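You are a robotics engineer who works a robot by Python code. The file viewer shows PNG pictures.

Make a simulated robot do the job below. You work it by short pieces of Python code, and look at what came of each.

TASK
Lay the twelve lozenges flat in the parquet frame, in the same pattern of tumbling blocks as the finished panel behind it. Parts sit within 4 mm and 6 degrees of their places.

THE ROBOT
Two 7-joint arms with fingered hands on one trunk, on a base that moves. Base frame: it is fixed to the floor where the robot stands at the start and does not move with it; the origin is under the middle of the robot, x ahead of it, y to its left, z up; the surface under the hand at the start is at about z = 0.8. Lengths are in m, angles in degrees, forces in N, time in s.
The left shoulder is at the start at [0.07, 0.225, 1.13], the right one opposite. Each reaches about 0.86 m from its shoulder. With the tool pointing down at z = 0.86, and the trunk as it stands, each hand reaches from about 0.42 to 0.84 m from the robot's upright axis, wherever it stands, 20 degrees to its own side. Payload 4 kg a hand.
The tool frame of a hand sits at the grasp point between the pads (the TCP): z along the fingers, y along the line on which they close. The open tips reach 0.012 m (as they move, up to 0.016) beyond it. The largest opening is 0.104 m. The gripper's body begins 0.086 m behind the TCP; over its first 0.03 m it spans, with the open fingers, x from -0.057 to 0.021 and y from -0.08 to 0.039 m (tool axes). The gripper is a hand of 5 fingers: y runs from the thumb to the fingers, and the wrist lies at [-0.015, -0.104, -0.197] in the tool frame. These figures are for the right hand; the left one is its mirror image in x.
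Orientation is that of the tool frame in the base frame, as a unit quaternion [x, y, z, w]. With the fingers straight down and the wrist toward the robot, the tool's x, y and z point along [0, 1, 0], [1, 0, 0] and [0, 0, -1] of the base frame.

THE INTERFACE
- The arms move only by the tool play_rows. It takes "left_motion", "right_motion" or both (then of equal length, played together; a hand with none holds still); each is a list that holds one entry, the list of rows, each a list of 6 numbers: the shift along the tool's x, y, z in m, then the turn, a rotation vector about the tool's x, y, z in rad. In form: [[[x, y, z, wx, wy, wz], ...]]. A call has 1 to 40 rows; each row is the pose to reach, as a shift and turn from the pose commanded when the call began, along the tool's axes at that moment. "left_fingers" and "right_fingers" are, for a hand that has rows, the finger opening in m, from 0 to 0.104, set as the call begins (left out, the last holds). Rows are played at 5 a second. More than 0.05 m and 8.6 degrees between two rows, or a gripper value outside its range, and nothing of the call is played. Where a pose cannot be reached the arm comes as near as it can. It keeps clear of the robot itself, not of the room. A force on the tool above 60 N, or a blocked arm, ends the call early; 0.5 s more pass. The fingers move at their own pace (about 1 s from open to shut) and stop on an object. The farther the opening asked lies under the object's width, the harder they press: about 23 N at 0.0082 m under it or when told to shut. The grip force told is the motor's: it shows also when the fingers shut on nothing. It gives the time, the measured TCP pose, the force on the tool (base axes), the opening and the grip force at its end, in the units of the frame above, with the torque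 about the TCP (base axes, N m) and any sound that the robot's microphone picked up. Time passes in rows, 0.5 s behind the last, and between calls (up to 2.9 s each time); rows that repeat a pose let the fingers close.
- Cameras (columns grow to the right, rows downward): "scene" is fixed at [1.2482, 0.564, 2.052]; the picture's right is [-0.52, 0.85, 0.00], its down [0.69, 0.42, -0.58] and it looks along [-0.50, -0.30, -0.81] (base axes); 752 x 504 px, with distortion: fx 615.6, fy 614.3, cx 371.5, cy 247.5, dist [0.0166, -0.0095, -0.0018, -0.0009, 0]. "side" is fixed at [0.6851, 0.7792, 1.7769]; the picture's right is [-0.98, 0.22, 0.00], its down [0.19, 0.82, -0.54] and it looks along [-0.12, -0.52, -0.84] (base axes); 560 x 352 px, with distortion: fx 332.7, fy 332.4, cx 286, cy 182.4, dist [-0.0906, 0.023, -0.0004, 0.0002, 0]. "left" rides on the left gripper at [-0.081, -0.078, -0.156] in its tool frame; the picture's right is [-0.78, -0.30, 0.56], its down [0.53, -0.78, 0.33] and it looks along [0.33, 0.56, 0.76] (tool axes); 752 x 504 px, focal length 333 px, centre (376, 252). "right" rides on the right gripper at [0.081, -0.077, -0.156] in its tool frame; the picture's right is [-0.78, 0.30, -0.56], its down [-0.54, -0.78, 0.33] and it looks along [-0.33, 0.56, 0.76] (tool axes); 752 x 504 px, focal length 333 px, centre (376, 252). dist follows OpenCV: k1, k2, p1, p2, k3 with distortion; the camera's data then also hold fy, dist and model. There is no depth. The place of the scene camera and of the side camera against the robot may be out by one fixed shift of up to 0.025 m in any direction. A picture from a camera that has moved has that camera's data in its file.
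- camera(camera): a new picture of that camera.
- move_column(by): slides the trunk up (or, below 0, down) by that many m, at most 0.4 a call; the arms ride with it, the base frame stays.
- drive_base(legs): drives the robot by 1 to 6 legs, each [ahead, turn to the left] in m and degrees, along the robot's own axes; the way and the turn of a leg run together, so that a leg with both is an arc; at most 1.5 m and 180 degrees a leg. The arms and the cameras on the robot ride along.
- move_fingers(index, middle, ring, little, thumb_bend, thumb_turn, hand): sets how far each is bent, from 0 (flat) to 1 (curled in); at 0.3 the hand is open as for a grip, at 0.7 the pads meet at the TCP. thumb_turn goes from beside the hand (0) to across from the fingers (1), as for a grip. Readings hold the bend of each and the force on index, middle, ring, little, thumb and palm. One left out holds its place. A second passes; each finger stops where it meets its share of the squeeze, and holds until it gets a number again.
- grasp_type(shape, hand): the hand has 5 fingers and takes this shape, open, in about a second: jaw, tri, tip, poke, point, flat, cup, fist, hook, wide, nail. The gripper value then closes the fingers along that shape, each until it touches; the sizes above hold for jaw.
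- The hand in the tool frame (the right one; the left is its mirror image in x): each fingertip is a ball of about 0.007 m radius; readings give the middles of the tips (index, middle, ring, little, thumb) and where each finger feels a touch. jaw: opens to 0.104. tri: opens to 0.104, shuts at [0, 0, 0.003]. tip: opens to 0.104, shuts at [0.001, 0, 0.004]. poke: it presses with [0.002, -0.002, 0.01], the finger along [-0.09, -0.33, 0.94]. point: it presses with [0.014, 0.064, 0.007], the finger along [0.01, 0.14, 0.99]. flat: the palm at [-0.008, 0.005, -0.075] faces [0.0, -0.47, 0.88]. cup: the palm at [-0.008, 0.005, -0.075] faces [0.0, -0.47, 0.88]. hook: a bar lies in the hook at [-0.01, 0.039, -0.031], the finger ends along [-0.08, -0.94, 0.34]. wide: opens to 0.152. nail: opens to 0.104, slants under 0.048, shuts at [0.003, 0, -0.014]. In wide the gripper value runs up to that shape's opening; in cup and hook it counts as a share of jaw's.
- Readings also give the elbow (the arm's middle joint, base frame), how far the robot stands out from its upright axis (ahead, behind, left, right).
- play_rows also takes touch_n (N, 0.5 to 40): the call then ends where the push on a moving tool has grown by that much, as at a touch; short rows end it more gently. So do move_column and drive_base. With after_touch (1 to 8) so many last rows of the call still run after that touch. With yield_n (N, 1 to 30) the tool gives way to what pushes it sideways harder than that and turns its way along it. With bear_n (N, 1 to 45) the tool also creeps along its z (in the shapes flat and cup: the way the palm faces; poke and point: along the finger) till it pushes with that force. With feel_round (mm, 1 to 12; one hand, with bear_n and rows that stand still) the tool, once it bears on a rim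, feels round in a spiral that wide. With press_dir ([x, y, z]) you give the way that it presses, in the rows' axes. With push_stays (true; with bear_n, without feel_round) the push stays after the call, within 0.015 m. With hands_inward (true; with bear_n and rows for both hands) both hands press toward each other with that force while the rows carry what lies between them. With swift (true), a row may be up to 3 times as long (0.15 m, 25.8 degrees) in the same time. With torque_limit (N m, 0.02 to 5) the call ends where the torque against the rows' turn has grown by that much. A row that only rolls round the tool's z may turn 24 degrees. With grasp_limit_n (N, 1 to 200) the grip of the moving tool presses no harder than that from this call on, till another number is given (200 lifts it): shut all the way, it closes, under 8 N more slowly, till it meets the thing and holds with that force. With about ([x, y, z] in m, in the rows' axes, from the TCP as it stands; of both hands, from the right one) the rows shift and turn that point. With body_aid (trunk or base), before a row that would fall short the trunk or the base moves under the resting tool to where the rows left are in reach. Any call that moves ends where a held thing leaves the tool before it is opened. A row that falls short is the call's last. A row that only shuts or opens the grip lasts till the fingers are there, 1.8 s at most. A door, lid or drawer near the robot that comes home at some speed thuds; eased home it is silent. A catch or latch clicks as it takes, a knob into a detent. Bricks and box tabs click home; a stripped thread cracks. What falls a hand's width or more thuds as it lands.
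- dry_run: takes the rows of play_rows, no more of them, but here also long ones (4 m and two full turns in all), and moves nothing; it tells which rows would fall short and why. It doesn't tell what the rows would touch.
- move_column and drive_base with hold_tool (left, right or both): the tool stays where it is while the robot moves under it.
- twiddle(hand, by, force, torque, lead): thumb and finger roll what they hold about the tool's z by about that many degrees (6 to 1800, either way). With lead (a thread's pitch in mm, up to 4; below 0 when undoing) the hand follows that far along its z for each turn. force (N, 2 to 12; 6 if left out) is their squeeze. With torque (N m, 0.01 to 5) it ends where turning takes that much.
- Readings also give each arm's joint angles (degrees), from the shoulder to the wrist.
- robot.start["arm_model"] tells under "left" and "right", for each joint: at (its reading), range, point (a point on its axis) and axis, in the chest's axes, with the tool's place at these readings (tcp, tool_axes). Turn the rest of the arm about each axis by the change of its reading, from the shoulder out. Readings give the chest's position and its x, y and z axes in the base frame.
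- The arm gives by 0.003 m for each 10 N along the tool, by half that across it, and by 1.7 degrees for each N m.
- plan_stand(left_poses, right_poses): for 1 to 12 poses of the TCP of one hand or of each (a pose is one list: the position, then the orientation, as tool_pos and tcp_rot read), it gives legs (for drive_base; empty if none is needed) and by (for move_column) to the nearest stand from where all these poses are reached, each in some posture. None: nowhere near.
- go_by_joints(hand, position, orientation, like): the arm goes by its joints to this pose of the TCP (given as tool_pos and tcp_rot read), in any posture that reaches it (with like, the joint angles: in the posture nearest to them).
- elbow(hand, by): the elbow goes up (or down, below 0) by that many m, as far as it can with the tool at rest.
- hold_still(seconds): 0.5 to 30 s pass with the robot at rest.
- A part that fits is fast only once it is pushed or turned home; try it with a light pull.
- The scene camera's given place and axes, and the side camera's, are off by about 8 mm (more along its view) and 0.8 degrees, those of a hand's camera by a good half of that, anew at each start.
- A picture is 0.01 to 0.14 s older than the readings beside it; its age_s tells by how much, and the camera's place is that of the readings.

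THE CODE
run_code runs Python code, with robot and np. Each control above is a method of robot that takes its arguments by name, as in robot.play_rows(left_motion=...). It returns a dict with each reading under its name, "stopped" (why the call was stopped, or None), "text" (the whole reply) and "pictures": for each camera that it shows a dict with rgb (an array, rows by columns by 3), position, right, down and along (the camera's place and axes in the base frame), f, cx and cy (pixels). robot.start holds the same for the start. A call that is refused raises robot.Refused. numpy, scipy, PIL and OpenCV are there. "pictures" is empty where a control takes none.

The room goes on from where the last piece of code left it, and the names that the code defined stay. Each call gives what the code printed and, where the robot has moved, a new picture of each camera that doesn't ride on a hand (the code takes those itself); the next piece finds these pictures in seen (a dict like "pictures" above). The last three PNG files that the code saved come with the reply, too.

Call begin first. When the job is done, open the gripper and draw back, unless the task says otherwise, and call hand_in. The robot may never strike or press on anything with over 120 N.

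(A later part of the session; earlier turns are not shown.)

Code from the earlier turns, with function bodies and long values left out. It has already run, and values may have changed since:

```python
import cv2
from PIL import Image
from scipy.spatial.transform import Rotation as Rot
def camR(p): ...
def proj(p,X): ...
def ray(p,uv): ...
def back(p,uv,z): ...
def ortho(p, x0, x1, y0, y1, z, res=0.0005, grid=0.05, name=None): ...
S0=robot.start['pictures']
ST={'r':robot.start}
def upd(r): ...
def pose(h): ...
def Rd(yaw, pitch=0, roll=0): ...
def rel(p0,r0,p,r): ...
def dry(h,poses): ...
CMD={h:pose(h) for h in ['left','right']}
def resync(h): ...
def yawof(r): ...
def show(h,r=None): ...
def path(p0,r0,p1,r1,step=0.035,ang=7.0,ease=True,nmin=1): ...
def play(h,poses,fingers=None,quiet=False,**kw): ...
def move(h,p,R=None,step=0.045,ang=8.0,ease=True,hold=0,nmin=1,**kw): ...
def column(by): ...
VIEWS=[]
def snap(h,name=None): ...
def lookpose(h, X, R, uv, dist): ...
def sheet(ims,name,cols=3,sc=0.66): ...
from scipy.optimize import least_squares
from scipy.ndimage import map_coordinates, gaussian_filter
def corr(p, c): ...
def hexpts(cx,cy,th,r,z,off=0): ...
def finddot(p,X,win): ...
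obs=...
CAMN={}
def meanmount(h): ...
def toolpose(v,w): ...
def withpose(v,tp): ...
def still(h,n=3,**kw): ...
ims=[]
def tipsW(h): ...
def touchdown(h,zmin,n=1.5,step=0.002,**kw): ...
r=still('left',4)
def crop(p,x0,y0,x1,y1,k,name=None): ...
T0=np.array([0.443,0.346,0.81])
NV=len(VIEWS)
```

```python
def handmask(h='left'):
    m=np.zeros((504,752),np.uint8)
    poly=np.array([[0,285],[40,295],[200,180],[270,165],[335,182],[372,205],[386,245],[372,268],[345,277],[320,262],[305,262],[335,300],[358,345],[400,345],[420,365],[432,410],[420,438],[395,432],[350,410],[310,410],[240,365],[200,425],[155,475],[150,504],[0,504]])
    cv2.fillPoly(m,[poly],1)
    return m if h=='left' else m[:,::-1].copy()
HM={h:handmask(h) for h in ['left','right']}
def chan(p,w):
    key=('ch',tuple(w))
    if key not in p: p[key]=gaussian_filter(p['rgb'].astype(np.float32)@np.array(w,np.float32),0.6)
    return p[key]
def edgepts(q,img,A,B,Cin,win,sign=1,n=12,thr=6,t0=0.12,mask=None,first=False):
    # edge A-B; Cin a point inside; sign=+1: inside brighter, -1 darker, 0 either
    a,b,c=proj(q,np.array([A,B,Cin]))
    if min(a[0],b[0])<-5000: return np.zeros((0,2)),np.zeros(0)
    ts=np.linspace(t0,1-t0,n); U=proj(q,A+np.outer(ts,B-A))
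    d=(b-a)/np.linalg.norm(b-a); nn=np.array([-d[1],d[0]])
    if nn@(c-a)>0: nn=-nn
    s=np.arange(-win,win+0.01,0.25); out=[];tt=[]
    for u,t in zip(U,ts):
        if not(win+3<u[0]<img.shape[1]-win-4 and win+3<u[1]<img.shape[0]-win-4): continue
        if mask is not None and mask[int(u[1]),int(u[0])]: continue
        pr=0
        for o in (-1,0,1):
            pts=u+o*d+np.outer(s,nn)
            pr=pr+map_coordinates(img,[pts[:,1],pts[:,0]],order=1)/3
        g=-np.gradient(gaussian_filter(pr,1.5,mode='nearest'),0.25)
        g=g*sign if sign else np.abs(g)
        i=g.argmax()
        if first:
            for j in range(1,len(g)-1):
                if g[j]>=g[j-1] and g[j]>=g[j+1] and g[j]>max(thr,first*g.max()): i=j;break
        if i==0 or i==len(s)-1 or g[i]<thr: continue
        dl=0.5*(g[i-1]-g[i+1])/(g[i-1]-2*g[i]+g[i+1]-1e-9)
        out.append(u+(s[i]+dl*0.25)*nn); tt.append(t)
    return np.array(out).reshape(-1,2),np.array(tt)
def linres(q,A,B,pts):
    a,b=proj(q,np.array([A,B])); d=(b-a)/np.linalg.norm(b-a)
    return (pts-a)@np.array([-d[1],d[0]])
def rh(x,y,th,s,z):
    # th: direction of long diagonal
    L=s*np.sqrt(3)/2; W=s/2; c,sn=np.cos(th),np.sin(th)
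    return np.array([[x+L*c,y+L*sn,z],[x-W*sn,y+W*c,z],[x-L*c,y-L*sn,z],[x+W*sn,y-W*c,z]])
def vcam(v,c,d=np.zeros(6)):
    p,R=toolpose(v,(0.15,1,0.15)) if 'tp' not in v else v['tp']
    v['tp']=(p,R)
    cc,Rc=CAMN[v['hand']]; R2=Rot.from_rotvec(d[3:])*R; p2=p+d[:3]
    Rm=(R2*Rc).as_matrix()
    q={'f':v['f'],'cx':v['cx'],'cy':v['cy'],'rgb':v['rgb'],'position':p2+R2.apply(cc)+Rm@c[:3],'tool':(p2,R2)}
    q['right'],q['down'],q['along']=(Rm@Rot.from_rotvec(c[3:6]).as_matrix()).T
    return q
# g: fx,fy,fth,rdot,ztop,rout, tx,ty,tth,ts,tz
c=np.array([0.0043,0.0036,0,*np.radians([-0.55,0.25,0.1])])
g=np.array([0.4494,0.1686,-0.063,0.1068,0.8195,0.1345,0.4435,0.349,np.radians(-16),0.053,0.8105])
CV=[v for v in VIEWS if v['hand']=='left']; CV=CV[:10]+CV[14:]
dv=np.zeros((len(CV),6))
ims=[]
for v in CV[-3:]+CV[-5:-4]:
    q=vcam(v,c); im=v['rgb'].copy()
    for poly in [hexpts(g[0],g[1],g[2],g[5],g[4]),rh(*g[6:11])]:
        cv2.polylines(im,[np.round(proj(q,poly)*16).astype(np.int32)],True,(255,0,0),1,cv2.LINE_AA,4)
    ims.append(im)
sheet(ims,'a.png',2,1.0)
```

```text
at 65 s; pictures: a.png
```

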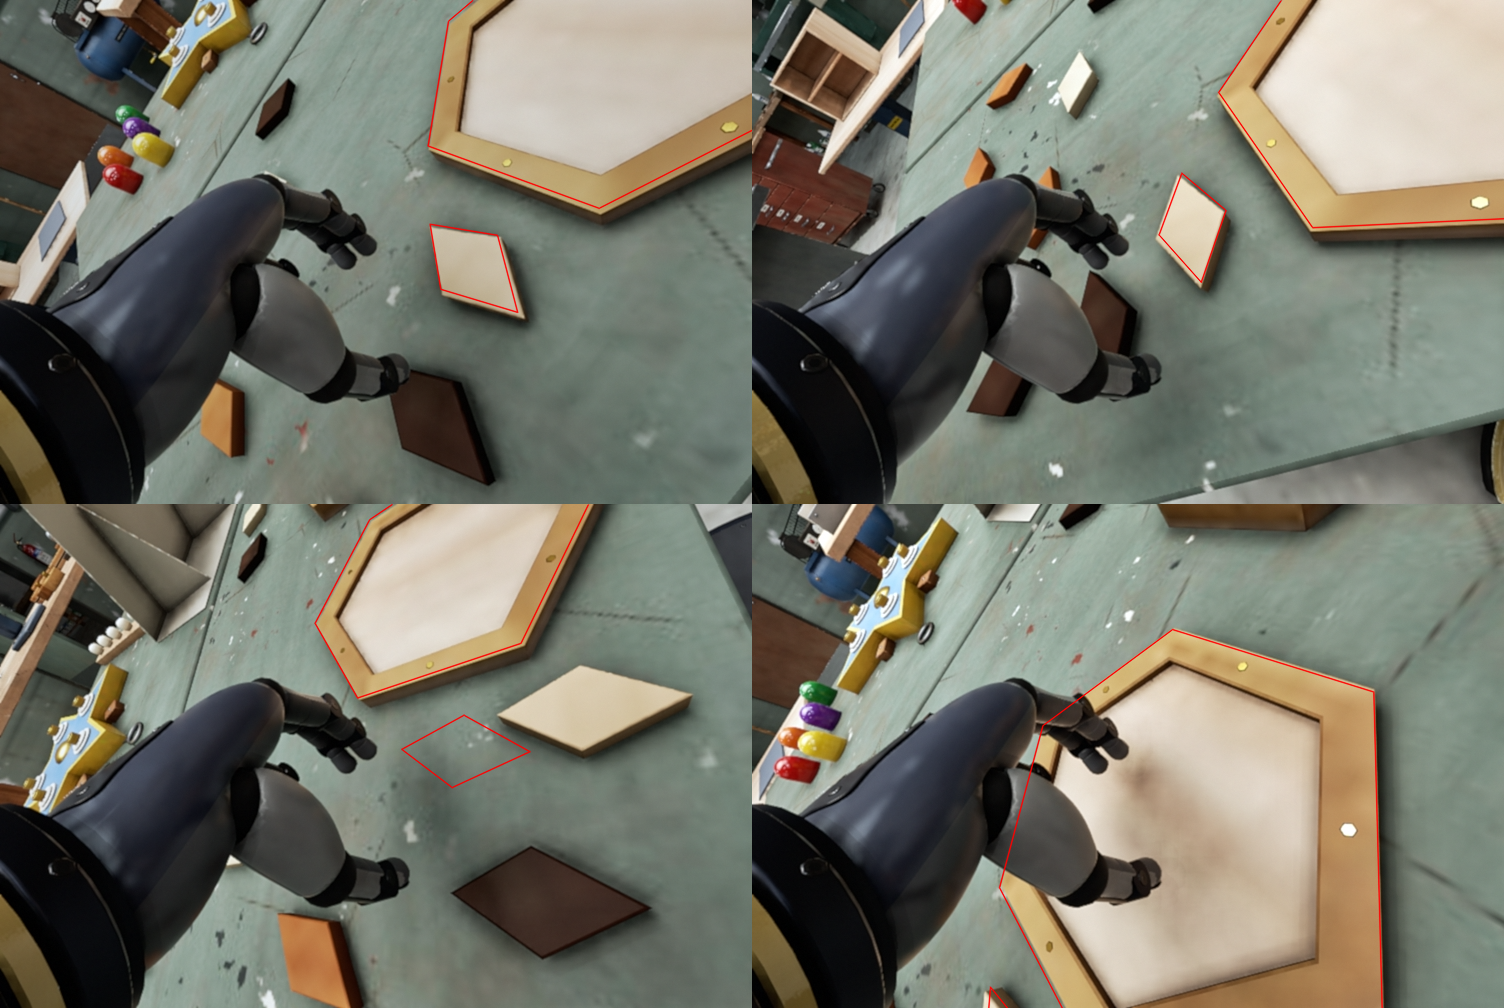

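```python
print(ST['r']['text'])
a=ortho(S0['scene'],0.28,0.68,0.0,0.68,0.81,res=0.0008)
b=ortho(seen['scene'],0.28,0.68,0.0,0.68,0.81,res=0.0008)
d=ortho(vcam(CV[-1],c),0.28,0.68,0.0,0.68,0.81,res=0.0008)
e=ortho(vcam(CV[-2],c),0.28,0.68,0.0,0.68,0.81,res=0.0008)
sheet([a,b,e,d],'a.png',2,1.0)
```

```text
time_s: 64.8
left_tool_pos: [0.4811, 0.3949, 0.864]
left_tcp_rot: [0.985, 0.174, 0.0, 0.001]
left_wrist_force: [0.6, 1.3, 0.4]
left_mean force: [-0.24, 0.26, 0.09]
left_torque: [-0.02, -0.01, -0.04]
left_finger_gap: 0.0609
left_grip_force: 0.1
left_shape: tri
left_bend: [0.46, 0.46, 0.95, 0.96, 0.47, 1.0]
left_finger forces: [0.0, 0.0, 0.1, 0.1, 0.1, 0.0]
left_fingertips: [[-0.0087, 0.0386, 0.0038], [0.0083, 0.0384, 0.0038], [0.0247, -0.0076, -0.0548], [0.0365, -0.008, -0.0616], [0.0006, -0.0388, 0.0032]]
left_joint angles: [33.9, 68.2, -45.3, 83.0, 109.2, -64.1, -73.2]
left_elbow: [0.158, 0.528, 1.1247]
right_tool_pos: [0.5734, -0.1557, 1.203]
right_tcp_rot: [0.707, 0.707, 0.001, 0.0]
right_wrist_force: [0.0, -0.4, 0.1]
right_mean force: [0.07, -0.07, 0.25]
right_torque: [0.01, -0.01, 0.02]
right_finger_gap: 0.1037
right_grip_force: 0.0
right_shape: jaw
right_bend: [0.3, 0.3, 0.3, 0.3, 0.3, 0.97]
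right_finger forces: [0.0, 0.0, 0.1, 0.1, 0.0, 0.0]
right_fingertips: [[0.0062, 0.0581, 0.0038], [-0.0116, 0.0596, 0.0043], [-0.0278, 0.059, 0.0002], [-0.0433, 0.0566, -0.0191], [-0.0004, -0.0585, 0.0014]]
right_joint angles: [88.0, 35.1, -55.9, 101.1, -119.5, 103.4, -127.1]
right_elbow: [0.3524, -0.4047, 1.2343]
left joints allow a turn about the tool's z of: [120.0, -210.0]
trunk travel left (down, up): [-0.725, 0.215]
robot x, y, heading: [0.0002, 0.0008, 0.0]
stands out: [0.65, 0.27, 0.594, 0.48]
chest position: [0.0003, -0.0006, 1.231]
chest axes: [[1.0, 0.0, -0.0001], [0.0, 1.0, -0.0001], [0.0001, 0.0001, 1.0]]
at 65 s; pictures: a.png
```

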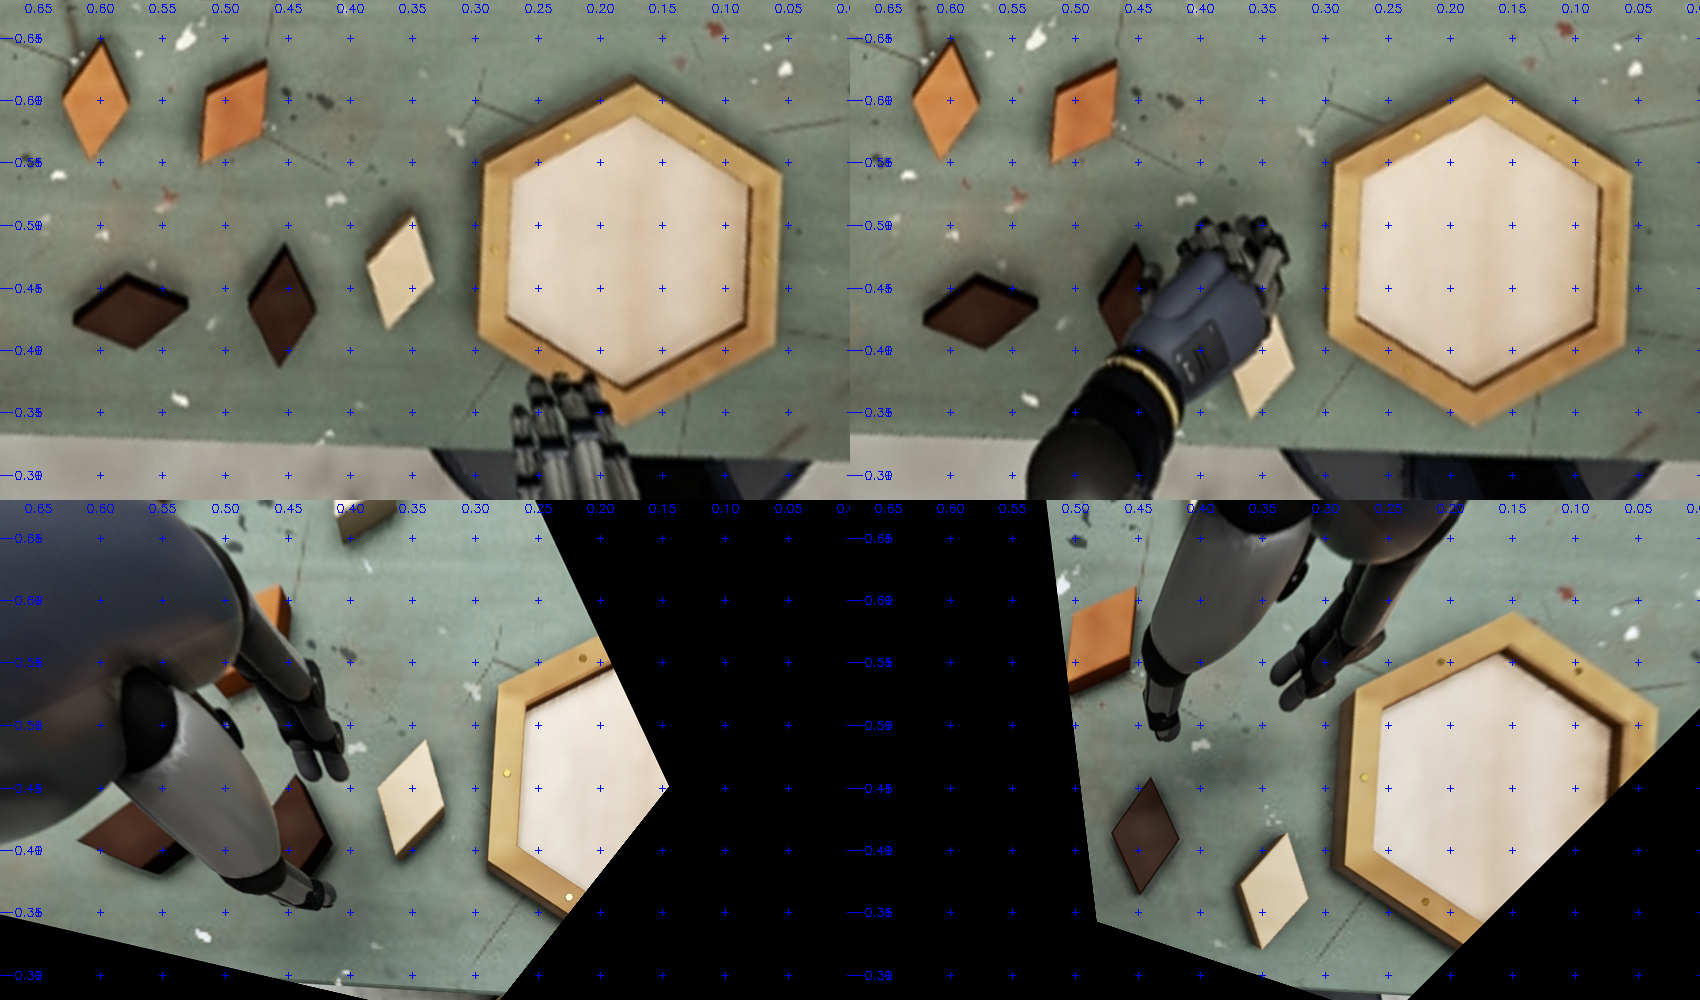

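```python
from scipy.sparse import lil_matrix
RW=(1.0,0,0)
def collect(c,g,dv,win):
    E=[]
    for vi,v in enumerate(CV):
        q=vcam(v,c,dv[vi]); img=chan(v,RW)
        H=hexpts(g[0],g[1],g[2],g[5],g[4]); C=np.array([g[0],g[1],g[4]])
        for k in range(6):
            pts,_=edgepts(q,img,H[k],H[(k+1)%6],C,win,1,n=14,t0=0.06,mask=HM['left'])
            if len(pts)>=3: E.append((vi,'F',k,pts))
        if vi<len(CV)-1:
            T=rh(*g[6:11]); C=T.mean(0)
            for k in range(4):
                pts,_=edgepts(q,img,T[k],T[(k+1)%4],C,win,1,n=7,mask=HM['left'])
                if len(pts)>=3: E.append((vi,'T',k,pts))
    return E
def solveBA(c,g,dv,E):
    n=len(CV)
    def f(x):
        c,g,dv=x[:6],x[6:17],x[17:].reshape(n,6)
        qs=[vcam(v,c,dv[i]) for i,v in enumerate(CV)]
        H=hexpts(g[0],g[1],g[2],g[5],g[4]); T=rh(*g[6:11]); D=hexpts(*g[:5],off=30)+[0,0,0.0003]
        out=[]
        for vi,t,k,pts in E:
            Pn=H if t=='F' else T
            out.append(linres(qs[vi],Pn[k],Pn[(k+1)%len(Pn)],pts)/0.4)
        for vi,k,uv in obs: out.append((proj(qs[vi],D[k])-uv)/0.3)
        out.append((dv/np.r_[[0.0005]*3,[0.0016]*3]).ravel())
        return np.concatenate(out)
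    s=least_squares(f,np.r_[c,g,dv.ravel()],loss='soft_l1',f_scale=1.5,x_scale=0.001,max_nfev=15)
    return s.x[:6],s.x[6:17],s.x[17:].reshape(n,6),s
g[5]=0.1355; g[9]=0.054
for win in [8,4,2.5]:
    E=collect(c,g,dv,win); c,g,dv,s=solveBA(c,g,dv,E)
    print(np.round(c[:3]*1000,2),np.round(np.degrees(c[3:]),3),np.round(g,5),np.median(np.abs(s.fun)))
print(np.round(np.sqrt(np.diag(np.linalg.inv(s.jac.T@s.jac)))[:17]*1000,2))
print(np.c_[dv[:,:3]*1000,np.degrees(dv[:,3:])].round(2))
```

```text
[ 3.47  4.26 -2.32] [-0.619  0.239 -0.246] [ 0.44942  0.16846 -0.05758  0.10785  0.81805  0.1368   0.43817  0.35119
 -0.25206  0.05446  0.81594] 0.1605074612061543
[ 3.53  4.3  -2.26] [-0.616  0.235 -0.248] [ 0.44943  0.16847 -0.05758  0.10784  0.81799  0.13679  0.43813  0.35119
 -0.25191  0.05444  0.81591] 0.15492831465246176
[ 3.53  4.3  -2.25] [-0.615  0.233 -0.248] [ 0.44943  0.16847 -0.05758  0.10784  0.81799  0.13679  0.43813  0.35119
 -0.25191  0.05444  0.81592] 0.15343085602585577
[0.65 0.37 0.74 0.95 0.77 1.32 0.28 0.29 1.5  0.15 0.83 0.19 0.37 0.36
 1.94 0.1  0.85]
[[ 0.29 -0.11 -0.44  0.07  0.02  0.11]
 [ 0.01 -0.52 -0.25 -0.03  0.04  0.02]
 [ 0.29  0.24  0.05  0.03 -0.03 -0.05]
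 [ 0.53 -0.24  0.23 -0.03  0.01 -0.06]
 [-0.59  0.69 -0.64  0.02  0.03 -0.01]
 [ 0.07 -0.11 -0.71 -0.02 -0.03  0.07]
 [ 0.01  0.3   0.1   0.04  0.   -0.01]
 [ 0.09 -0.14 -0.27 -0.   -0.06 -0.02]
 [ 0.09  0.17 -0.18  0.01  0.   -0.  ]
 [-0.24  0.47  0.74 -0.02  0.01  0.01]
 [ 0.15 -0.07  0.09 -0.01  0.   -0.01]
 [ 0.36  0.01  0.15 -0.01  0.01  0.02]
 [-0.84  0.14  0.27  0.06  0.04 -0.01]
 [-0.07 -0.35  0.1  -0.02 -0.05  0.01]
 [ 0.39 -0.51  0.41 -0.03 -0.01  0.04]
 [-0.59 -0.18  0.29 -0.01  0.04 -0.1 ]
 [-0.28  0.29 -0.07 -0.04 -0.03 -0.02]]
at 65 s; pictures: none, as the robot has not moved
```

```python
CC={'left':c.copy()}; G=g.copy()
def overlay(q,polys,box,k,cols=None):
    x0,y0,x1,y1=box; im=crop(q,x0,y0,x1,y1,k).copy()
    for i,poly in enumerate(polys):
        u=(proj(q,poly)-[x0,y0]+0.5)*k-0.5
        col=(cols or [(255,0,0),(0,0,255),(0,160,0),(255,0,255)])[i%len(cols or [0]*4)]
        cv2.polylines(im,[np.round(u*16).astype(np.int32)],True,col,1,cv2.LINE_AA,4)
    return im
q=vcam(CV[-2],c,dv[-2])
a=overlay(q,[rh(*g[6:11]),rh(*g[6:10],0.8005)],(385,165,505,300),7)
q=vcam(CV[-1],c,dv[-1])
b=crop(q,485,140,705,275,7)
Image.fromarray(np.hstack([a,b])).save('a.png')
q=vcam(VIEWS[15],c)
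Image.fromarray(np.hstack([crop(q,190,340,290,460,8),crop(vcam(CV[-3],c),380,365,510,485,8)])).save('b.png')
# inner wall foot
res=[]
for vi,v in enumerate(CV):
    q=vcam(v,c,dv[vi]); img=chan(v,(0,0,1.0))
    H=hexpts(g[0],g[1],g[2],0.110,0.8103); C=np.array([g[0],g[1],0.8103])
    for k in range(6):
        n=np.array([np.cos(g[2]+np.radians(30+60*k)),np.sin(g[2]+np.radians(30+60*k)),0])
        M=(H[k]+H[(k+1)%6])/2; tn=((M-q['position'])@n)/(q['position'][2]-0.81)
        pts,_=edgepts(q,img,H[k],H[(k+1)%6],C,7,1,n=14,t0=0.15,mask=HM['left'])
        if len(pts)>5:
            ap=np.median((back(q,pts,0.8103)-C)@n); res.append((tn,ap))
res=np.array(sorted(res)); print(np.c_[res[:,0],res[:,1]*1000].round(2).tolist())
```

```text
[[-0.85, 90.17], [-0.57, 92.11], [-0.51, 92.56], [-0.51, 92.57], [-0.47, 92.54], [-0.32, 93.6], [-0.22, 94.32], [-0.2, 94.42], [-0.19, 94.2], [-0.12, 94.88], [-0.11, 95.09], [-0.1, 95.18], [-0.05, 95.41], [-0.03, 95.42], [-0.01, 95.67], [-0.01, 95.76], [-0.01, 95.8], [0.03, 95.21], [0.05, 95.27], [0.05, 95.36], [0.06, 95.32], [0.07, 95.56], [0.07, 95.66], [0.07, 95.67], [0.08, 95.69], [0.09, 95.63], [0.09, 95.85], [0.12, 95.49], [0.14, 95.32], [0.15, 95.72], [0.16, 95.68], [0.18, 95.52], [0.18, 95.57], [0.22, 95.55], [0.22, 95.72], [0.22, 95.51], [0.22, 95.37], [0.23, 95.49], [0.24, 95.75], [0.25, 95.76], [0.26, 95.78], [0.27, 95.71], [0.28, 95.47], [0.28, 95.74], [0.28, 95.67], [0.31, 95.92], [0.31, 95.87], [0.32, 95.73], [0.33, 95.84], [0.33, 95.63], [0.34, 95.87], [0.35, 95.87], [0.37, 95.85], [0.37, 95.87], [0.37, 95.7], [0.38, 95.64], [0.39, 95.73], [0.43, 95.64], [0.44, 95.89], [0.45, 95.75], [0.46, 95.68], [0.47, 95.81], [0.48, 95.88], [0.49, 95.8], [0.49, 95.7], [0.49, 95.91], [0.49, 95.76], [0.52, 95.79], [0.57, 95.78], [0.57, 95.83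], [0.59, 95.89], [0.59, 95.85], [0.63, 95.98], [0.7, 95.85], [0.75, 95.88], [0.75, 95.93], [0.76, 95.91], [0.78, 95.89], [0.87, 95.87], [0.94, 95.89], [0.97, 95.96], [1.05, 95.76], [1.49, 96.02]]
at 65 s; pictures: b.png
```

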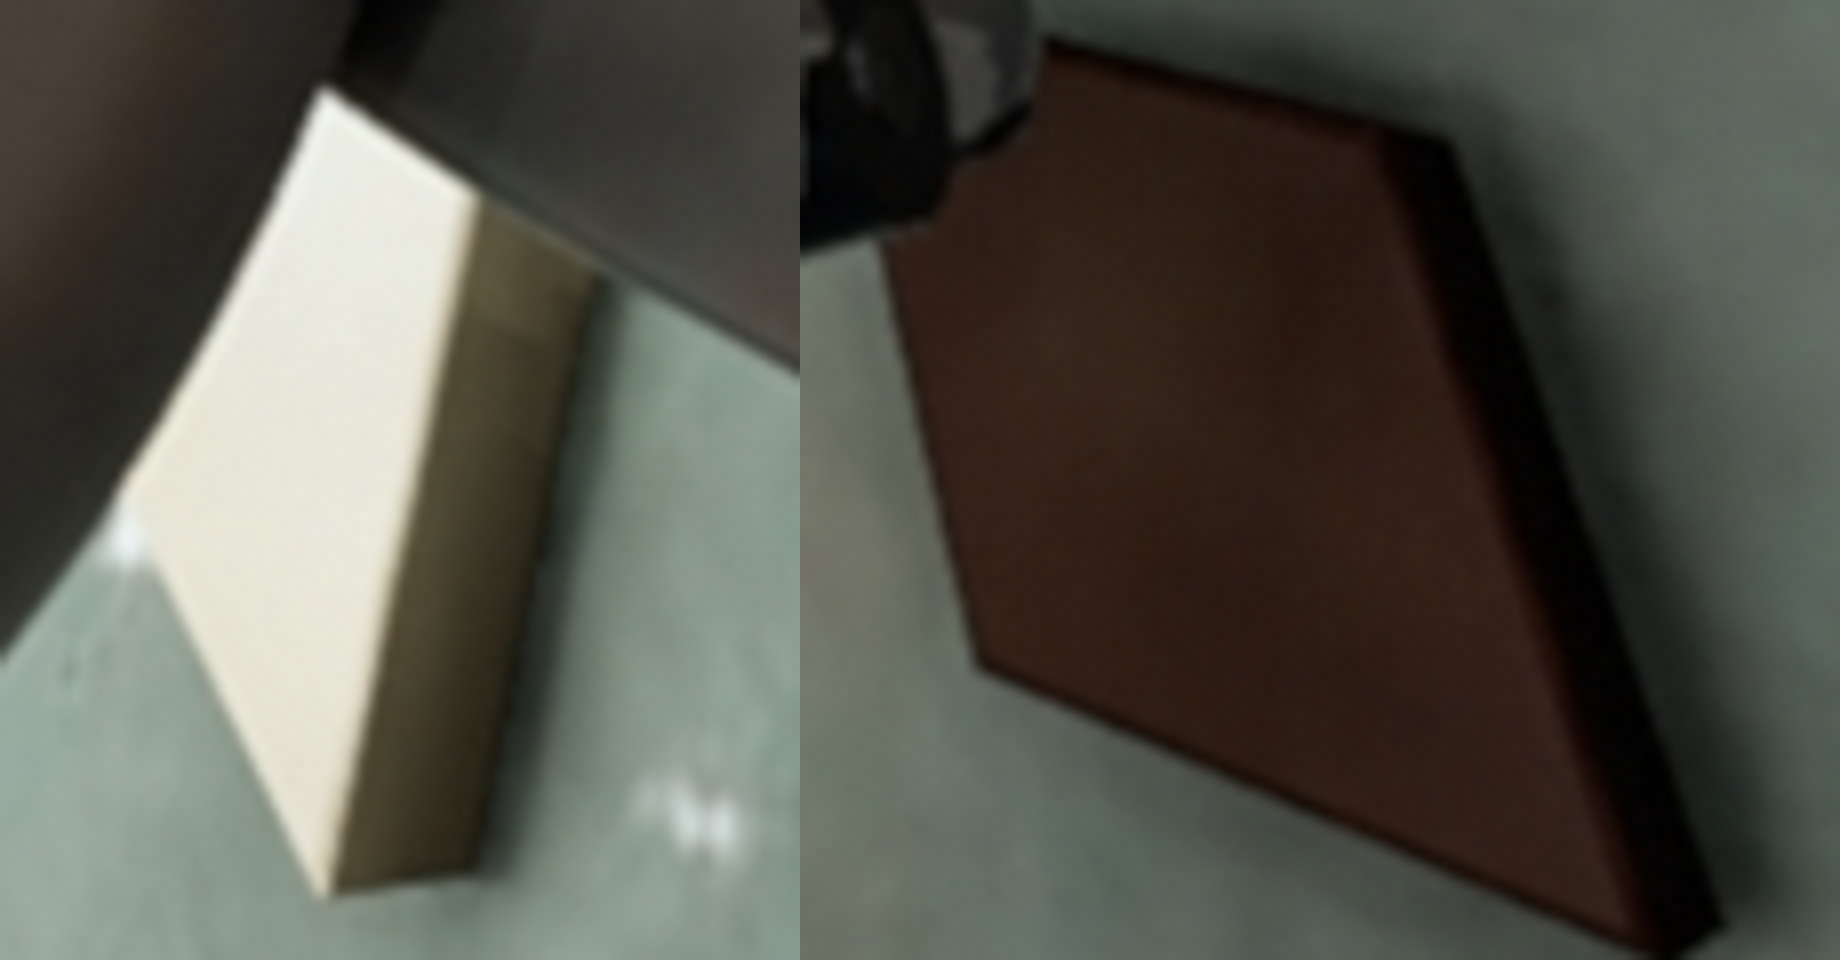

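View /workdir/runs/start0/a.png

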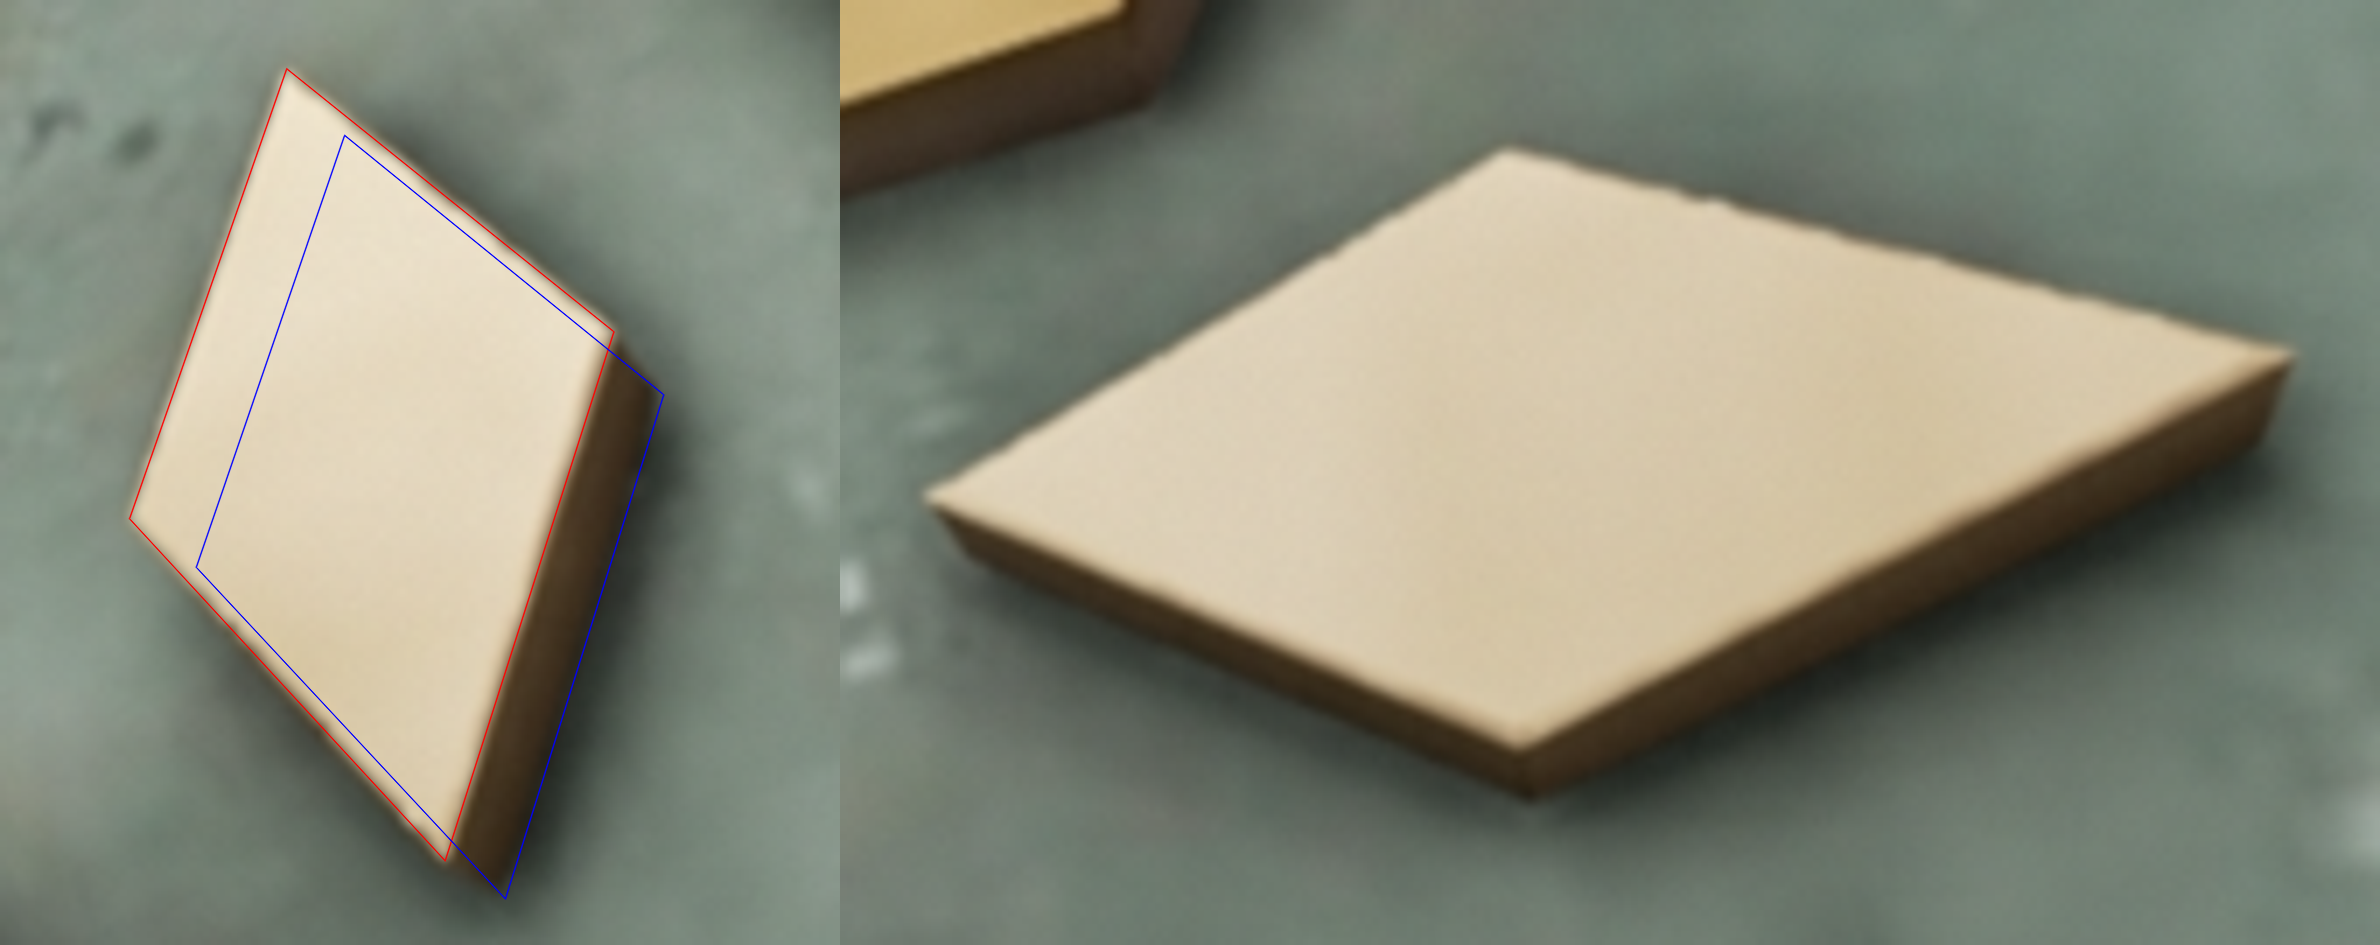

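```python
TS=0.05445; ZT=0.8005; ZF=0.8103; TH=0.0154; AP=0.09575
FR=dict(x=G[0],y=G[1],th=G[2],rout=G[5],z=G[4])
def cmask(im,col):
    im=im.astype(np.float32); R,Gc,B=im[...,0],im[...,1],im[...,2]
    if col=='L': return (R>135)&(R-Gc>-3)&(R-B>4)&(B>0.55*R)
    if col=='O': return (R-Gc>0.27*R)&(R>95)&(B<0.55*R)
    if col=='D': return (R>1.2*Gc+2)&(R<135)&(R>24)&(B>0.33*R)
def coarse(q,col,x,y,z,rng=0.03,h=None,ths=None):
    res=0.001; n=int((rng+0.06)/res); gq=np.arange(-n,n+1)*res
    A,B=np.meshgrid(gq,gq,indexing='ij')
    uv=proj(q,np.stack([x+A,y+B,np.full_like(A,z)],-1)).astype(np.float32)
    im=cv2.remap(q['rgb'],uv[...,0],uv[...,1],cv2.INTER_LINEAR)
    ok=np.ones(q['rgb'].shape[:2],np.float32) if h is None else (1-HM[h]).astype(np.float32)
    ok=cv2.remap(ok,uv[...,0],uv[...,1],cv2.INTER_NEAREST)
    m=((cmask(im,col)*2.0-1)*ok).astype(np.float32); best=(-1e9,)
    for th in (np.arange(0,180,3) if ths is None else ths):
        t=np.zeros((121,121),np.float32)
        for s,val in [(TS+0.010,-1),(TS,1)]:
            cv2.fillPoly(t,[np.round((rh(0,0,np.radians(th),s,0)[:,[1,0]]/res+60)*16).astype(np.int32)],val,shift=4)
        r=cv2.matchTemplate(m,t,cv2.TM_CCORR)/np.abs(t).sum(); i,j=np.unravel_index(r.argmax(),r.shape)
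        if r[i,j]>best[0]: best=(r[i,j],x+gq[i+60],y+gq[j+60],np.radians(th))
    return np.array(best[1:]),best[0]
def topimg(q,poly,mask=None):
    C=poly.mean(0); m=np.zeros(q['rgb'].shape[:2],np.uint8)
    cv2.fillPoly(m,[np.round(proj(q,C+(poly-C)*0.8)).astype(np.int32)],1)
    if mask is not None: m=m*(1-mask)
    f=gaussian_filter(q['rgb'].astype(np.float32),(0.5,0.5,0))
    if m.sum()<10: return None,None
    col=np.median(f[m>0],0)
    return f,col
def tile_edges(q,poly,col,win,mask=None,n=12):
    f,tc=topimg(q,poly,mask); E=[]
    if f is None: return E
    C=poly.mean(0); nz=np.cross(poly[0]-C,poly[1]-C); nz/=np.linalg.norm(nz)
    dimg=-np.linalg.norm(f-tc,axis=2)
    for k in range(4):
        A,B=poly[k],poly[(k+1)%4]; no=np.cross(B-A,nz); no/=np.linalg.norm(no)
        facing=(q['position']-(A+B)/2)@no/np.linalg.norm(q['position']-(A+B)/2)
        if facing>0.06: img,sg,thr=f[...,0],1,(3 if col=='D' else 8)
        else: img,sg,thr=dimg,1,6
        pts,t=edgepts(q,img,A,B,C,win,sg,n=n,thr=thr,t0=0.08,mask=mask)
        if len(pts)>=2: E.append((k,pts))
    return E
def fit_tile(q,col,t,z,mask=None,wins=(5,3,2),free=False):
    x=np.r_[t,z] if free else np.array(t,float)
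    mk=lambda x: rh(x[0],x[1],x[2],TS,x[3] if free else z)
    for win in wins:
        E=tile_edges(q,mk(x),col,win,mask); x0=x.copy()
        if not E: return x,dict(n=[],rms=9)
        def f(x):
            T=mk(x); return np.concatenate([linres(q,T[k],T[(k+1)%4],p) for k,p in E]+[(x-x0)*10])
        s=least_squares(f,x,loss='cauchy',f_scale=0.4,x_scale=0.001); x=s.x
    T=mk(x)
    return x,dict(n=[(k,len(p),round(float(np.median(linres(q,T[k],T[(k+1)%4],p))),2)) for k,p in E],rms=round(float(np.median(np.abs(s.fun))),2))
def bbox(q,pts,m=15):
    u=proj(q,pts); H,W=q['rgb'].shape[:2]
    return (int(max(0,u[:,0].min()-m)),int(max(0,u[:,1].min()-m)),int(min(W,u[:,0].max()+m)),int(min(H,u[:,1].max()+m)))
def fmt(t): return f"({t[0]:.4f},{t[1]:.4f},{np.degrees(t[2]):.2f}°"+(f",z {t[3]:.4f})" if len(t)>3 else ")")
for col,x,y in [('D',0.41,0.445),('L',0.37,0.34),('O',0.565,0.48)]:
    for vi in range(len(CV)):
        q=vcam(CV[vi],c,dv[vi]); t,sc=coarse(q,col,x,y,ZT+TH,h='left')
        if sc>0.6:
            t2,info=fit_tile(q,col,t,ZT+TH,HM['left']); t3,_=fit_tile(q,col,t2,ZT+TH,HM['left'],free=True)
            print(col,vi,round(sc,2),fmt(t2),info,fmt(t3))
# scene estimate of all
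TIL={'L1':(0.385,0.35),'D1':(0.43,0.455),'D2':(0.425,0.575),'O1':(0.585,0.49),'O2':(0.595,0.605),'O3':(0.727,0.592),'L2':(0.72,0.40),'O4':(0.857,0.512),'D3':(0.847,0.30),'D4':(0.80,-0.09),'L3':(0.82,-0.23),'L4':(0.365,-0.09)}
for k,(x,y) in list(TIL.items()):
    if k=='L1': TIL[k]=np.array([0.368,0.343,np.radians(168)]); continue
    t,sc=coarse(S0['scene'],k[0],x,y,ZT+TH); print(k,fmt(t),round(sc,2)); TIL[k]=t
```

```text
D 9 0.8 (0.4104,0.4454,175.16°) {'n': [(0, 12, -0.22), (1, 9, -0.47), (2, 10, -0.51), (3, 12, -0.2)], 'rms': 0.28} (0.4109,0.4504,174.98°,z 0.8097)
D 16 0.87 (0.4126,0.4454,175.07°) {'n': [(0, 12, -0.07), (1, 6, -1.57), (2, 10, -1.56), (3, 12, -0.01)], 'rms': 0.1} (0.4121,0.4456,175.09°,z 0.8033)
L 16 0.95 (0.3671,0.3440,168.14°) {'n': [(0, 12, 0.03), (1, 12, 0.09), (2, 12, 0.06), (3, 12, 0.08)], 'rms': 0.07} (0.3671,0.3442,168.15°,z 0.8163)
O 0 0.84 (0.5666,0.4813,143.68°) {'n': [(0, 12, 0.02), (1, 11, 0.1), (2, 12, 0.04), (3, 12, 0.15)], 'rms': 0.12} (0.5654,0.4798,143.69°,z 0.8179)
O 16 0.88 (0.5674,0.4811,144.35°) {'n': [(0, 11, -0.08), (1, 12, -0.05), (2, 12, -0.11), (3, 7, -0.2)], 'rms': 0.11} (0.5680,0.4812,144.39°,z 0.8152)
D1 (0.4360,0.4540,177.00°) 0.83
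D2 (0.4310,0.5750,96.00°) 0.79
O1 (0.5920,0.4930,144.00°) 0.94
O2 (0.6020,0.6030,174.00°) 0.91
O3 (0.7320,0.5930,165.00°) 0.92
L2 (0.7270,0.4040,153.00°) 0.94
O4 (0.8620,0.5120,90.00°) 0.94
D3 (0.8520,0.3020,93.00°) 0.85
D4 (0.8030,-0.0820,63.00°) 0.81
L3 (0.8270,-0.2230,66.00°) 0.94
L4 (0.3760,-0.0830,81.00°) 0.94
at 65 s; pictures: none, as the robot has not moved
```

```python
import matplotlib; matplotlib.use('Agg'); import matplotlib.pyplot as plt
fig,ax=plt.subplots(3,4,figsize=(16,10))
for row,(vi,t) in enumerate([(16,(0.4121,0.4456,np.radians(175.09))),(14,(0.4121,0.4456,np.radians(175.09))),(16,(0.3671,0.3440,np.radians(168.14)))]):
    q=vcam(CV[vi],c,dv[vi]); T=rh(*t,TS,ZT+TH); C=T.mean(0)
    for k in range(4):
        A,B=T[k],T[(k+1)%4]; no=np.cross(B-A,[0,0,1]); no/=np.linalg.norm(no)
        s=np.arange(-5,10,0.1)/1000
        X=A+np.linspace(.2,.7,20)[:,None,None]*(B-A)+s[None,:,None]*no
        uv=proj(q,X).astype(np.float32); pr=cv2.remap(q['rgb'].astype(np.float32),uv[...,0],uv[...,1],cv2.INTER_LINEAR).mean(0)
        for j,cl in enumerate('rgb'): ax[row,k].plot(s*1000,pr[:,j],cl)
        tn=(q['position']-(A+B)/2)@no/(q['position'][2]-A[2])
        ax[row,k].set_title(f'v{vi} e{k} tan={tn:.2f} foot at {tn*TH*1000*(q["position"][2]-A[2])/(q["position"][2]-ZT):.1f}'); ax[row,k].grid()
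plt.tight_layout(); plt.savefig('a.png',dpi=90)
```

```text
Traceback (most recent call last):
  File "code17", line 2, in <module>
    import matplotlib; matplotlib.use('Agg'); import matplotlib.pyplot as plt
    ^^^^^^^^^^^^^^^^^
ModuleNotFoundError: No module named 'matplotlib'
at 65 s; pictures: none, as the robot has not moved
```

```python
s=np.arange(-2.5,7.1,0.5)/1000; print('    ',(s*1000))
for row,(vi,t) in enumerate([(16,(0.4121,0.4456,np.radians(175.09))),(14,(0.4121,0.4456,np.radians(175.09))),(16,(0.3671,0.3440,np.radians(168.14)))]):
    q=vcam(CV[vi],c,dv[vi]); T=rh(*t,TS,ZT+TH); C=T.mean(0)
    for k in range(4):
        A,B=T[k],T[(k+1)%4]; no=np.cross(B-A,[0,0,1]); no/=np.linalg.norm(no)
        X=A+np.linspace(.2,.7,20)[:,None,None]*(B-A)+s[None,:,None]*no
        uv=proj(q,X).astype(np.float32); pr=cv2.remap(q['rgb'].astype(np.float32),uv[...,0],uv[...,1],cv2.INTER_LINEAR).mean(0)
        tn=(q['position']-(A+B)/2)@no/(q['position'][2]-A[2])
        print(f'v{vi} e{k} tan={tn:.2f} foot at {tn*TH*1000*(q["position"][2]-A[2])/(q["position"][2]-ZT):.1f}')
        print('  R',pr[:,0].round().astype(int).tolist()); print('  G',pr[:,1].round().astype(int).tolist())
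```

```text
[-2.5 -2.  -1.5 -1.  -0.5  0.   0.5  1.   1.5  2.   2.5  3.   3.5  4.
  4.5  5.   5.5  6.   6.5  7. ]
v16 e0 tan=-0.01 foot at -0.2
  R [63, 63, 63, 63, 57, 42, 30, 40, 58, 64, 63, 62, 63, 64, 66, 69, 73, 77, 81, 85]
  G [44, 43, 43, 43, 37, 23, 16, 33, 58, 68, 68, 67, 67, 69, 71, 75, 79, 83, 87, 91]
v16 e1 tan=-0.20 foot at -2.8
  R [40, 27, 24, 39, 53, 56, 57, 58, 60, 64, 67, 70, 72, 75, 76, 78, 80, 82, 84, 85]
  G [26, 16, 17, 38, 56, 62, 62, 64, 67, 70, 74, 77, 80, 83, 84, 86, 88, 90, 92, 93]
v16 e2 tan=-0.22 foot at -3.1
  R [36, 27, 36, 53, 60, 61, 61, 63, 65, 67, 69, 71, 74, 77, 79, 81, 83, 85, 88, 90]
  G [22, 16, 31, 53, 64, 66, 66, 68, 70, 72, 74, 76, 79, 82, 85, 87, 89, 91, 94, 96]
v16 e3 tan=-0.04 foot at -0.5
  R [61, 61, 61, 61, 49, 33, 26, 32, 39, 39, 41, 45, 49, 55, 61, 66, 70, 74, 77, 79]
  G [43, 43, 43, 42, 29, 14, 12, 28, 41, 43, 45, 49, 53, 59, 65, 70, 75, 79, 82, 84]
v14 e0 tan=0.38 foot at 5.4
  R [50, 50, 50, 48, 42, 34, 26, 17, 10, 7, 5, 4, 4, 3, 3, 2, 5, 15, 25, 28]
  G [31, 31, 31, 30, 24, 16, 11, 6, 3, 2, 3, 2, 2, 2, 2, 2, 5, 17, 27, 31]
v14 e1 tan=0.06 foot at 0.8
  R [40, 35, 29, 24, 28, 36, 42, 44, 46, 48, 51, 54, 57, 61, 65, 69, 72, 75, 78, 82]
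  G [31, 26, 22, 20, 27, 37, 45, 48, 50, 52, 55, 59, 62, 66, 71, 75, 79, 82, 86, 90]
v14 e2 tan=-0.60 foot at -8.6
  R [28, 32, 41, 50, 55, 56, 55, 55, 55, 56, 58, 62, 67, 72, 75, 77, 79, 80, 81, 82]
  G [22, 29, 41, 52, 58, 59, 59, 59, 59, 60, 62, 65, 70, 75, 78, 81, 82, 83, 84, 85]
v14 e3 tan=-0.28 foot at -4.1
  R [47, 47, 47, 46, 40, 32, 42, 63, 74, 75, 75, 75, 76, 77, 78, 80, 82, 84, 85, 86]
  G [29, 29, 29, 28, 23, 20, 37, 64, 79, 81, 81, 82, 83, 84, 85, 87, 90, 92, 94, 95]
v16 e0 tan=-0.52 foot at -7.4
  R [216, 217, 218, 216, 200, 162, 119, 99, 97, 97, 98, 99, 101, 103, 104, 105, 105, 106, 107, 108]
  G [201, 202, 202, 200, 186, 151, 115, 102, 103, 105, 107, 109, 111, 114, 115, 117, 118, 119, 120, 122]
v16 e1 tan=-0.58 foot at -8.4
  R [222, 223, 223, 218, 199, 164, 127, 105, 99, 99, 100, 101, 102, 103, 104, 105, 106, 106, 107, 107]
  G [209, 210, 210, 206, 189, 157, 125, 108, 106, 108, 109, 110, 111, 112, 114, 115, 116, 116, 117, 117]
v16 e2 tan=0.29 foot at 4.1
  R [220, 220, 215, 203, 177, 134, 90, 66, 59, 57, 53, 49, 49, 53, 56, 58, 59, 61, 64, 68]
  G [206, 205, 199, 185, 158, 116, 73, 51, 46, 45, 43, 42, 46, 54, 60, 63, 65, 68, 71, 76]
v16 e3 tan=0.35 foot at 5.0
  R [211, 211, 207, 198, 175, 136, 92, 70, 65, 63, 60, 57, 54, 49, 40, 34, 33, 34, 36, 40]
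  G [195, 193, 188, 177, 153, 114, 73, 53, 50, 49, 46, 43, 41, 38, 34, 32, 35, 38, 41, 45]
at 65 s; pictures: none, as the robot has not moved
```

```python
def tpoly(p,R,inset=0,dz=0):
    s=TS-2*inset/np.sin(np.pi/3)
    return p+R.apply(rh(0,0,0,s,dz))
def flat(t,z): return np.array([t[0],t[1],z]),Rot.from_euler('z',t[2])
def tile_edges(q,p,R,col,win,mask=None,n=12,inner=False):
    poly=tpoly(p,R); f,tc=topimg(q,poly,mask); E=[]
    if f is None: return E
    nz=R.apply([0,0,1]); dimg=-np.linalg.norm(f-tc,axis=2)
    for k in range(4):
        A,B=poly[k],poly[(k+1)%4]; no=np.cross(B-A,nz); no/=np.linalg.norm(no)
        facing=(q['position']-(A+B)/2)@no/np.linalg.norm(q['position']-(A+B)/2)
        ins,dz,first=0,0,False
        if col=='D':
            if inner: img,sg,thr,ins=f[...,0],1,2.5,0.0012
            else:
                img,sg,thr=np.sqrt(f[...,1]+5)*12,-1,4
                if facing>0.02: dz=-TH+0.0006
        elif facing>0.06 or inner: img,sg,thr=f[...,0],1,8
        else: img,sg,thr=dimg,1,6
        Pn=tpoly(p,R,ins,dz)
        pts,t=edgepts(q,img,Pn[k],Pn[(k+1)%4],Pn.mean(0),win,sg,n=n,thr=thr,t0=0.08,mask=mask)
        if len(pts)>=2: E.append((k,ins,dz,pts))
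    return E
def tres(q,p,R,E):
    out=[]
    for k,ins,dz,pts in E:
        Pn=tpoly(p,R,ins,dz); out.append(linres(q,Pn[k],Pn[(k+1)%4],pts))
    return out
def fit_tile(q,col,t,z,mask=None,wins=(6,3,2),free=False,inner=False):
    x=np.r_[t[:3],z] if free else np.array(t[:3],float)
    mk=lambda x: flat(x,x[3] if free else z)
    for win in wins:
        E=tile_edges(q,*mk(x),col,win,mask,inner=inner); x0=x.copy()
        if not E: return x,dict(n=[],rms=9)
        s=least_squares(lambda x:np.concatenate(tres(q,*mk(x),E)+[(x-x0)*10]),x,loss='cauchy' if win<4 else 'soft_l1',f_scale=0.4,x_scale=0.001); x=s.x
    return x,dict(n=[(e[0],len(r),round(float(np.median(r)),2)) for e,r in zip(E,tres(q,*mk(x),E))],rms=round(float(np.median(np.abs(s.fun))),2))
for col,x,y in [('D',0.41,0.445),('D',0.405,0.565)]:
    for vi in range(len(CV)):
        q=vcam(CV[vi],c,dv[vi]); t,sc=coarse(q,col,x,y,ZT+TH,h='left')
        if sc>0.5:
            t2,info=fit_tile(q,col,t,ZT+TH,HM['left']); t3,_=fit_tile(q,col,t2,ZT+TH,HM['left'],free=True)
            print(col,vi,round(sc,2),fmt(t2),info,fmt(t3))
HH=AP/2; SS=HH/np.sin(np.pi/3)
SL={'La':(0,1.5),'Lb':(0,-1.5),'Lc':(-1,0),'Ld':(1,0),'Da':(1.5,.75),'Db':(-1.5,-.75),'Dc':(-.5,.75),'Dd':(.5,-.75),'Oa':(-1.5,.75),'Ob':(1.5,-.75),'Oc':(.5,.75),'Od':(-.5,-.75)}
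def slot(k,dr=0):
    u,v=SL[k]; w=np.array([v*SS,-u*HH]); w=w*(1+dr/np.linalg.norm(w)); th=FR['th']
    return np.array([FR['x']+w[0]*np.cos(th)-w[1]*np.sin(th),FR['y']+w[0]*np.sin(th)+w[1]*np.cos(th),th+np.radians({'L':90,'D':30,'O':-30}[k[0]])])
for k in SL: print(k,fmt(slot(k)))
def look(h):
    v=snap(h); return vcam(v,CC[h])
move('left',(0.481,0.395,0.90))
move('left',(0.413,0.445,0.90),Rd(-65),fingers=0.066)
move('left',(0.413,0.445,0.85),hold=3)
q=look('left'); t,sc=coarse(q,'D',0.412,0.445,ZT+TH,h='left'); t,info=fit_tile(q,'D',t,ZT+TH,HM['left']); print(fmt(t),sc,info)
Image.fromarray(overlay(q,[rh(*t,TS,ZT+TH)],(250,130,600,480),3)).save('a.png')
```

```text
D 5 0.57 (0.4070,0.4464,174.90°) {'n': [(0, 5, -1.38), (1, 12, -0.01), (2, 9, -0.09)], 'rms': 0.07} (0.4093,0.4643,175.26°,z 0.7985)
D 9 0.8 (0.4119,0.4457,175.20°) {'n': [(0, 12, -0.08), (1, 9, -1.32), (2, 10, -1.24), (3, 12, -0.1)], 'rms': 0.21} (0.4117,0.4571,175.14°,z 0.8018)
D 16 0.87 (0.4099,0.4457,175.06°) {'n': [(0, 12, -0.25), (1, 12, -0.34), (2, 12, -0.35), (3, 12, -0.15)], 'rms': 0.27} (0.4101,0.4457,175.02°,z 0.8147)
D 7 0.8 (0.4088,0.5674,96.08°) {'n': [(0, 12, -0.12), (1, 12, -0.11), (2, 12, -1.26), (3, 12, -1.27)], 'rms': 0.24} (0.4061,0.5827,96.52°,z 0.8020)
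D 9 0.78 (0.4071,0.5684,98.61°) {'n': [(1, 11, -0.4), (2, 12, 0.01), (3, 12, -0.65)], 'rms': 0.43} (0.4100,0.5848,96.87°,z 0.8002)
D 15 0.56 (0.4085,0.5678,96.23°) {'n': [(0, 12, 0.02), (1, 6, -0.07), (3, 2, -1.37)], 'rms': 0.1} (0.4113,0.5771,96.11°,z 0.8080)
La (0.5322,0.1637,86.70°)
Lb (0.3666,0.1732,86.70°)
Lc (0.4522,0.2163,86.70°)
Ld (0.4467,0.1207,86.70°)
Da (0.4867,0.0944,26.70°)
Db (0.4122,0.2426,26.70°)
Dc (0.4922,0.1900,26.70°)
Dd (0.4067,0.1470,26.70°)
Oa (0.4950,0.2378,-33.30°)
Ob (0.4039,0.0992,-33.30°)
Oc (0.4894,0.1422,-33.30°)
Od (0.4094,0.1948,-33.30°)
t=65.7 left pos [0.4805 0.3953 0.8986] err mm [-0.5  0.3 -1.4] deg [-0.09 -0.13  0.04] F [0.3, -0.2, -0.7] gap 0.0609 grip 0.0 stop None
t=66.7 left pos [0.412  0.4423 0.9002] err mm [-1.  -2.7  0.2] deg [ 0.02 -0.11 -0.18] F [0.5, -0.7, -1.0] gap 0.0641 grip 0.1 stop None
t=67.7 left pos [0.4113 0.4449 0.8488] err mm [-1.7 -0.1 -1.2] deg [ 0.    0.   -0.18] F [0.8, 0.1, 0.1] gap 0.0641 grip 0.0 stop None
(0.4343,0.4573,55.19°) 0.23262599 {'n': [(2, 12, 0.02)], 'rms': 0.04}
at 68 s; pictures: scene, side, a.png
```

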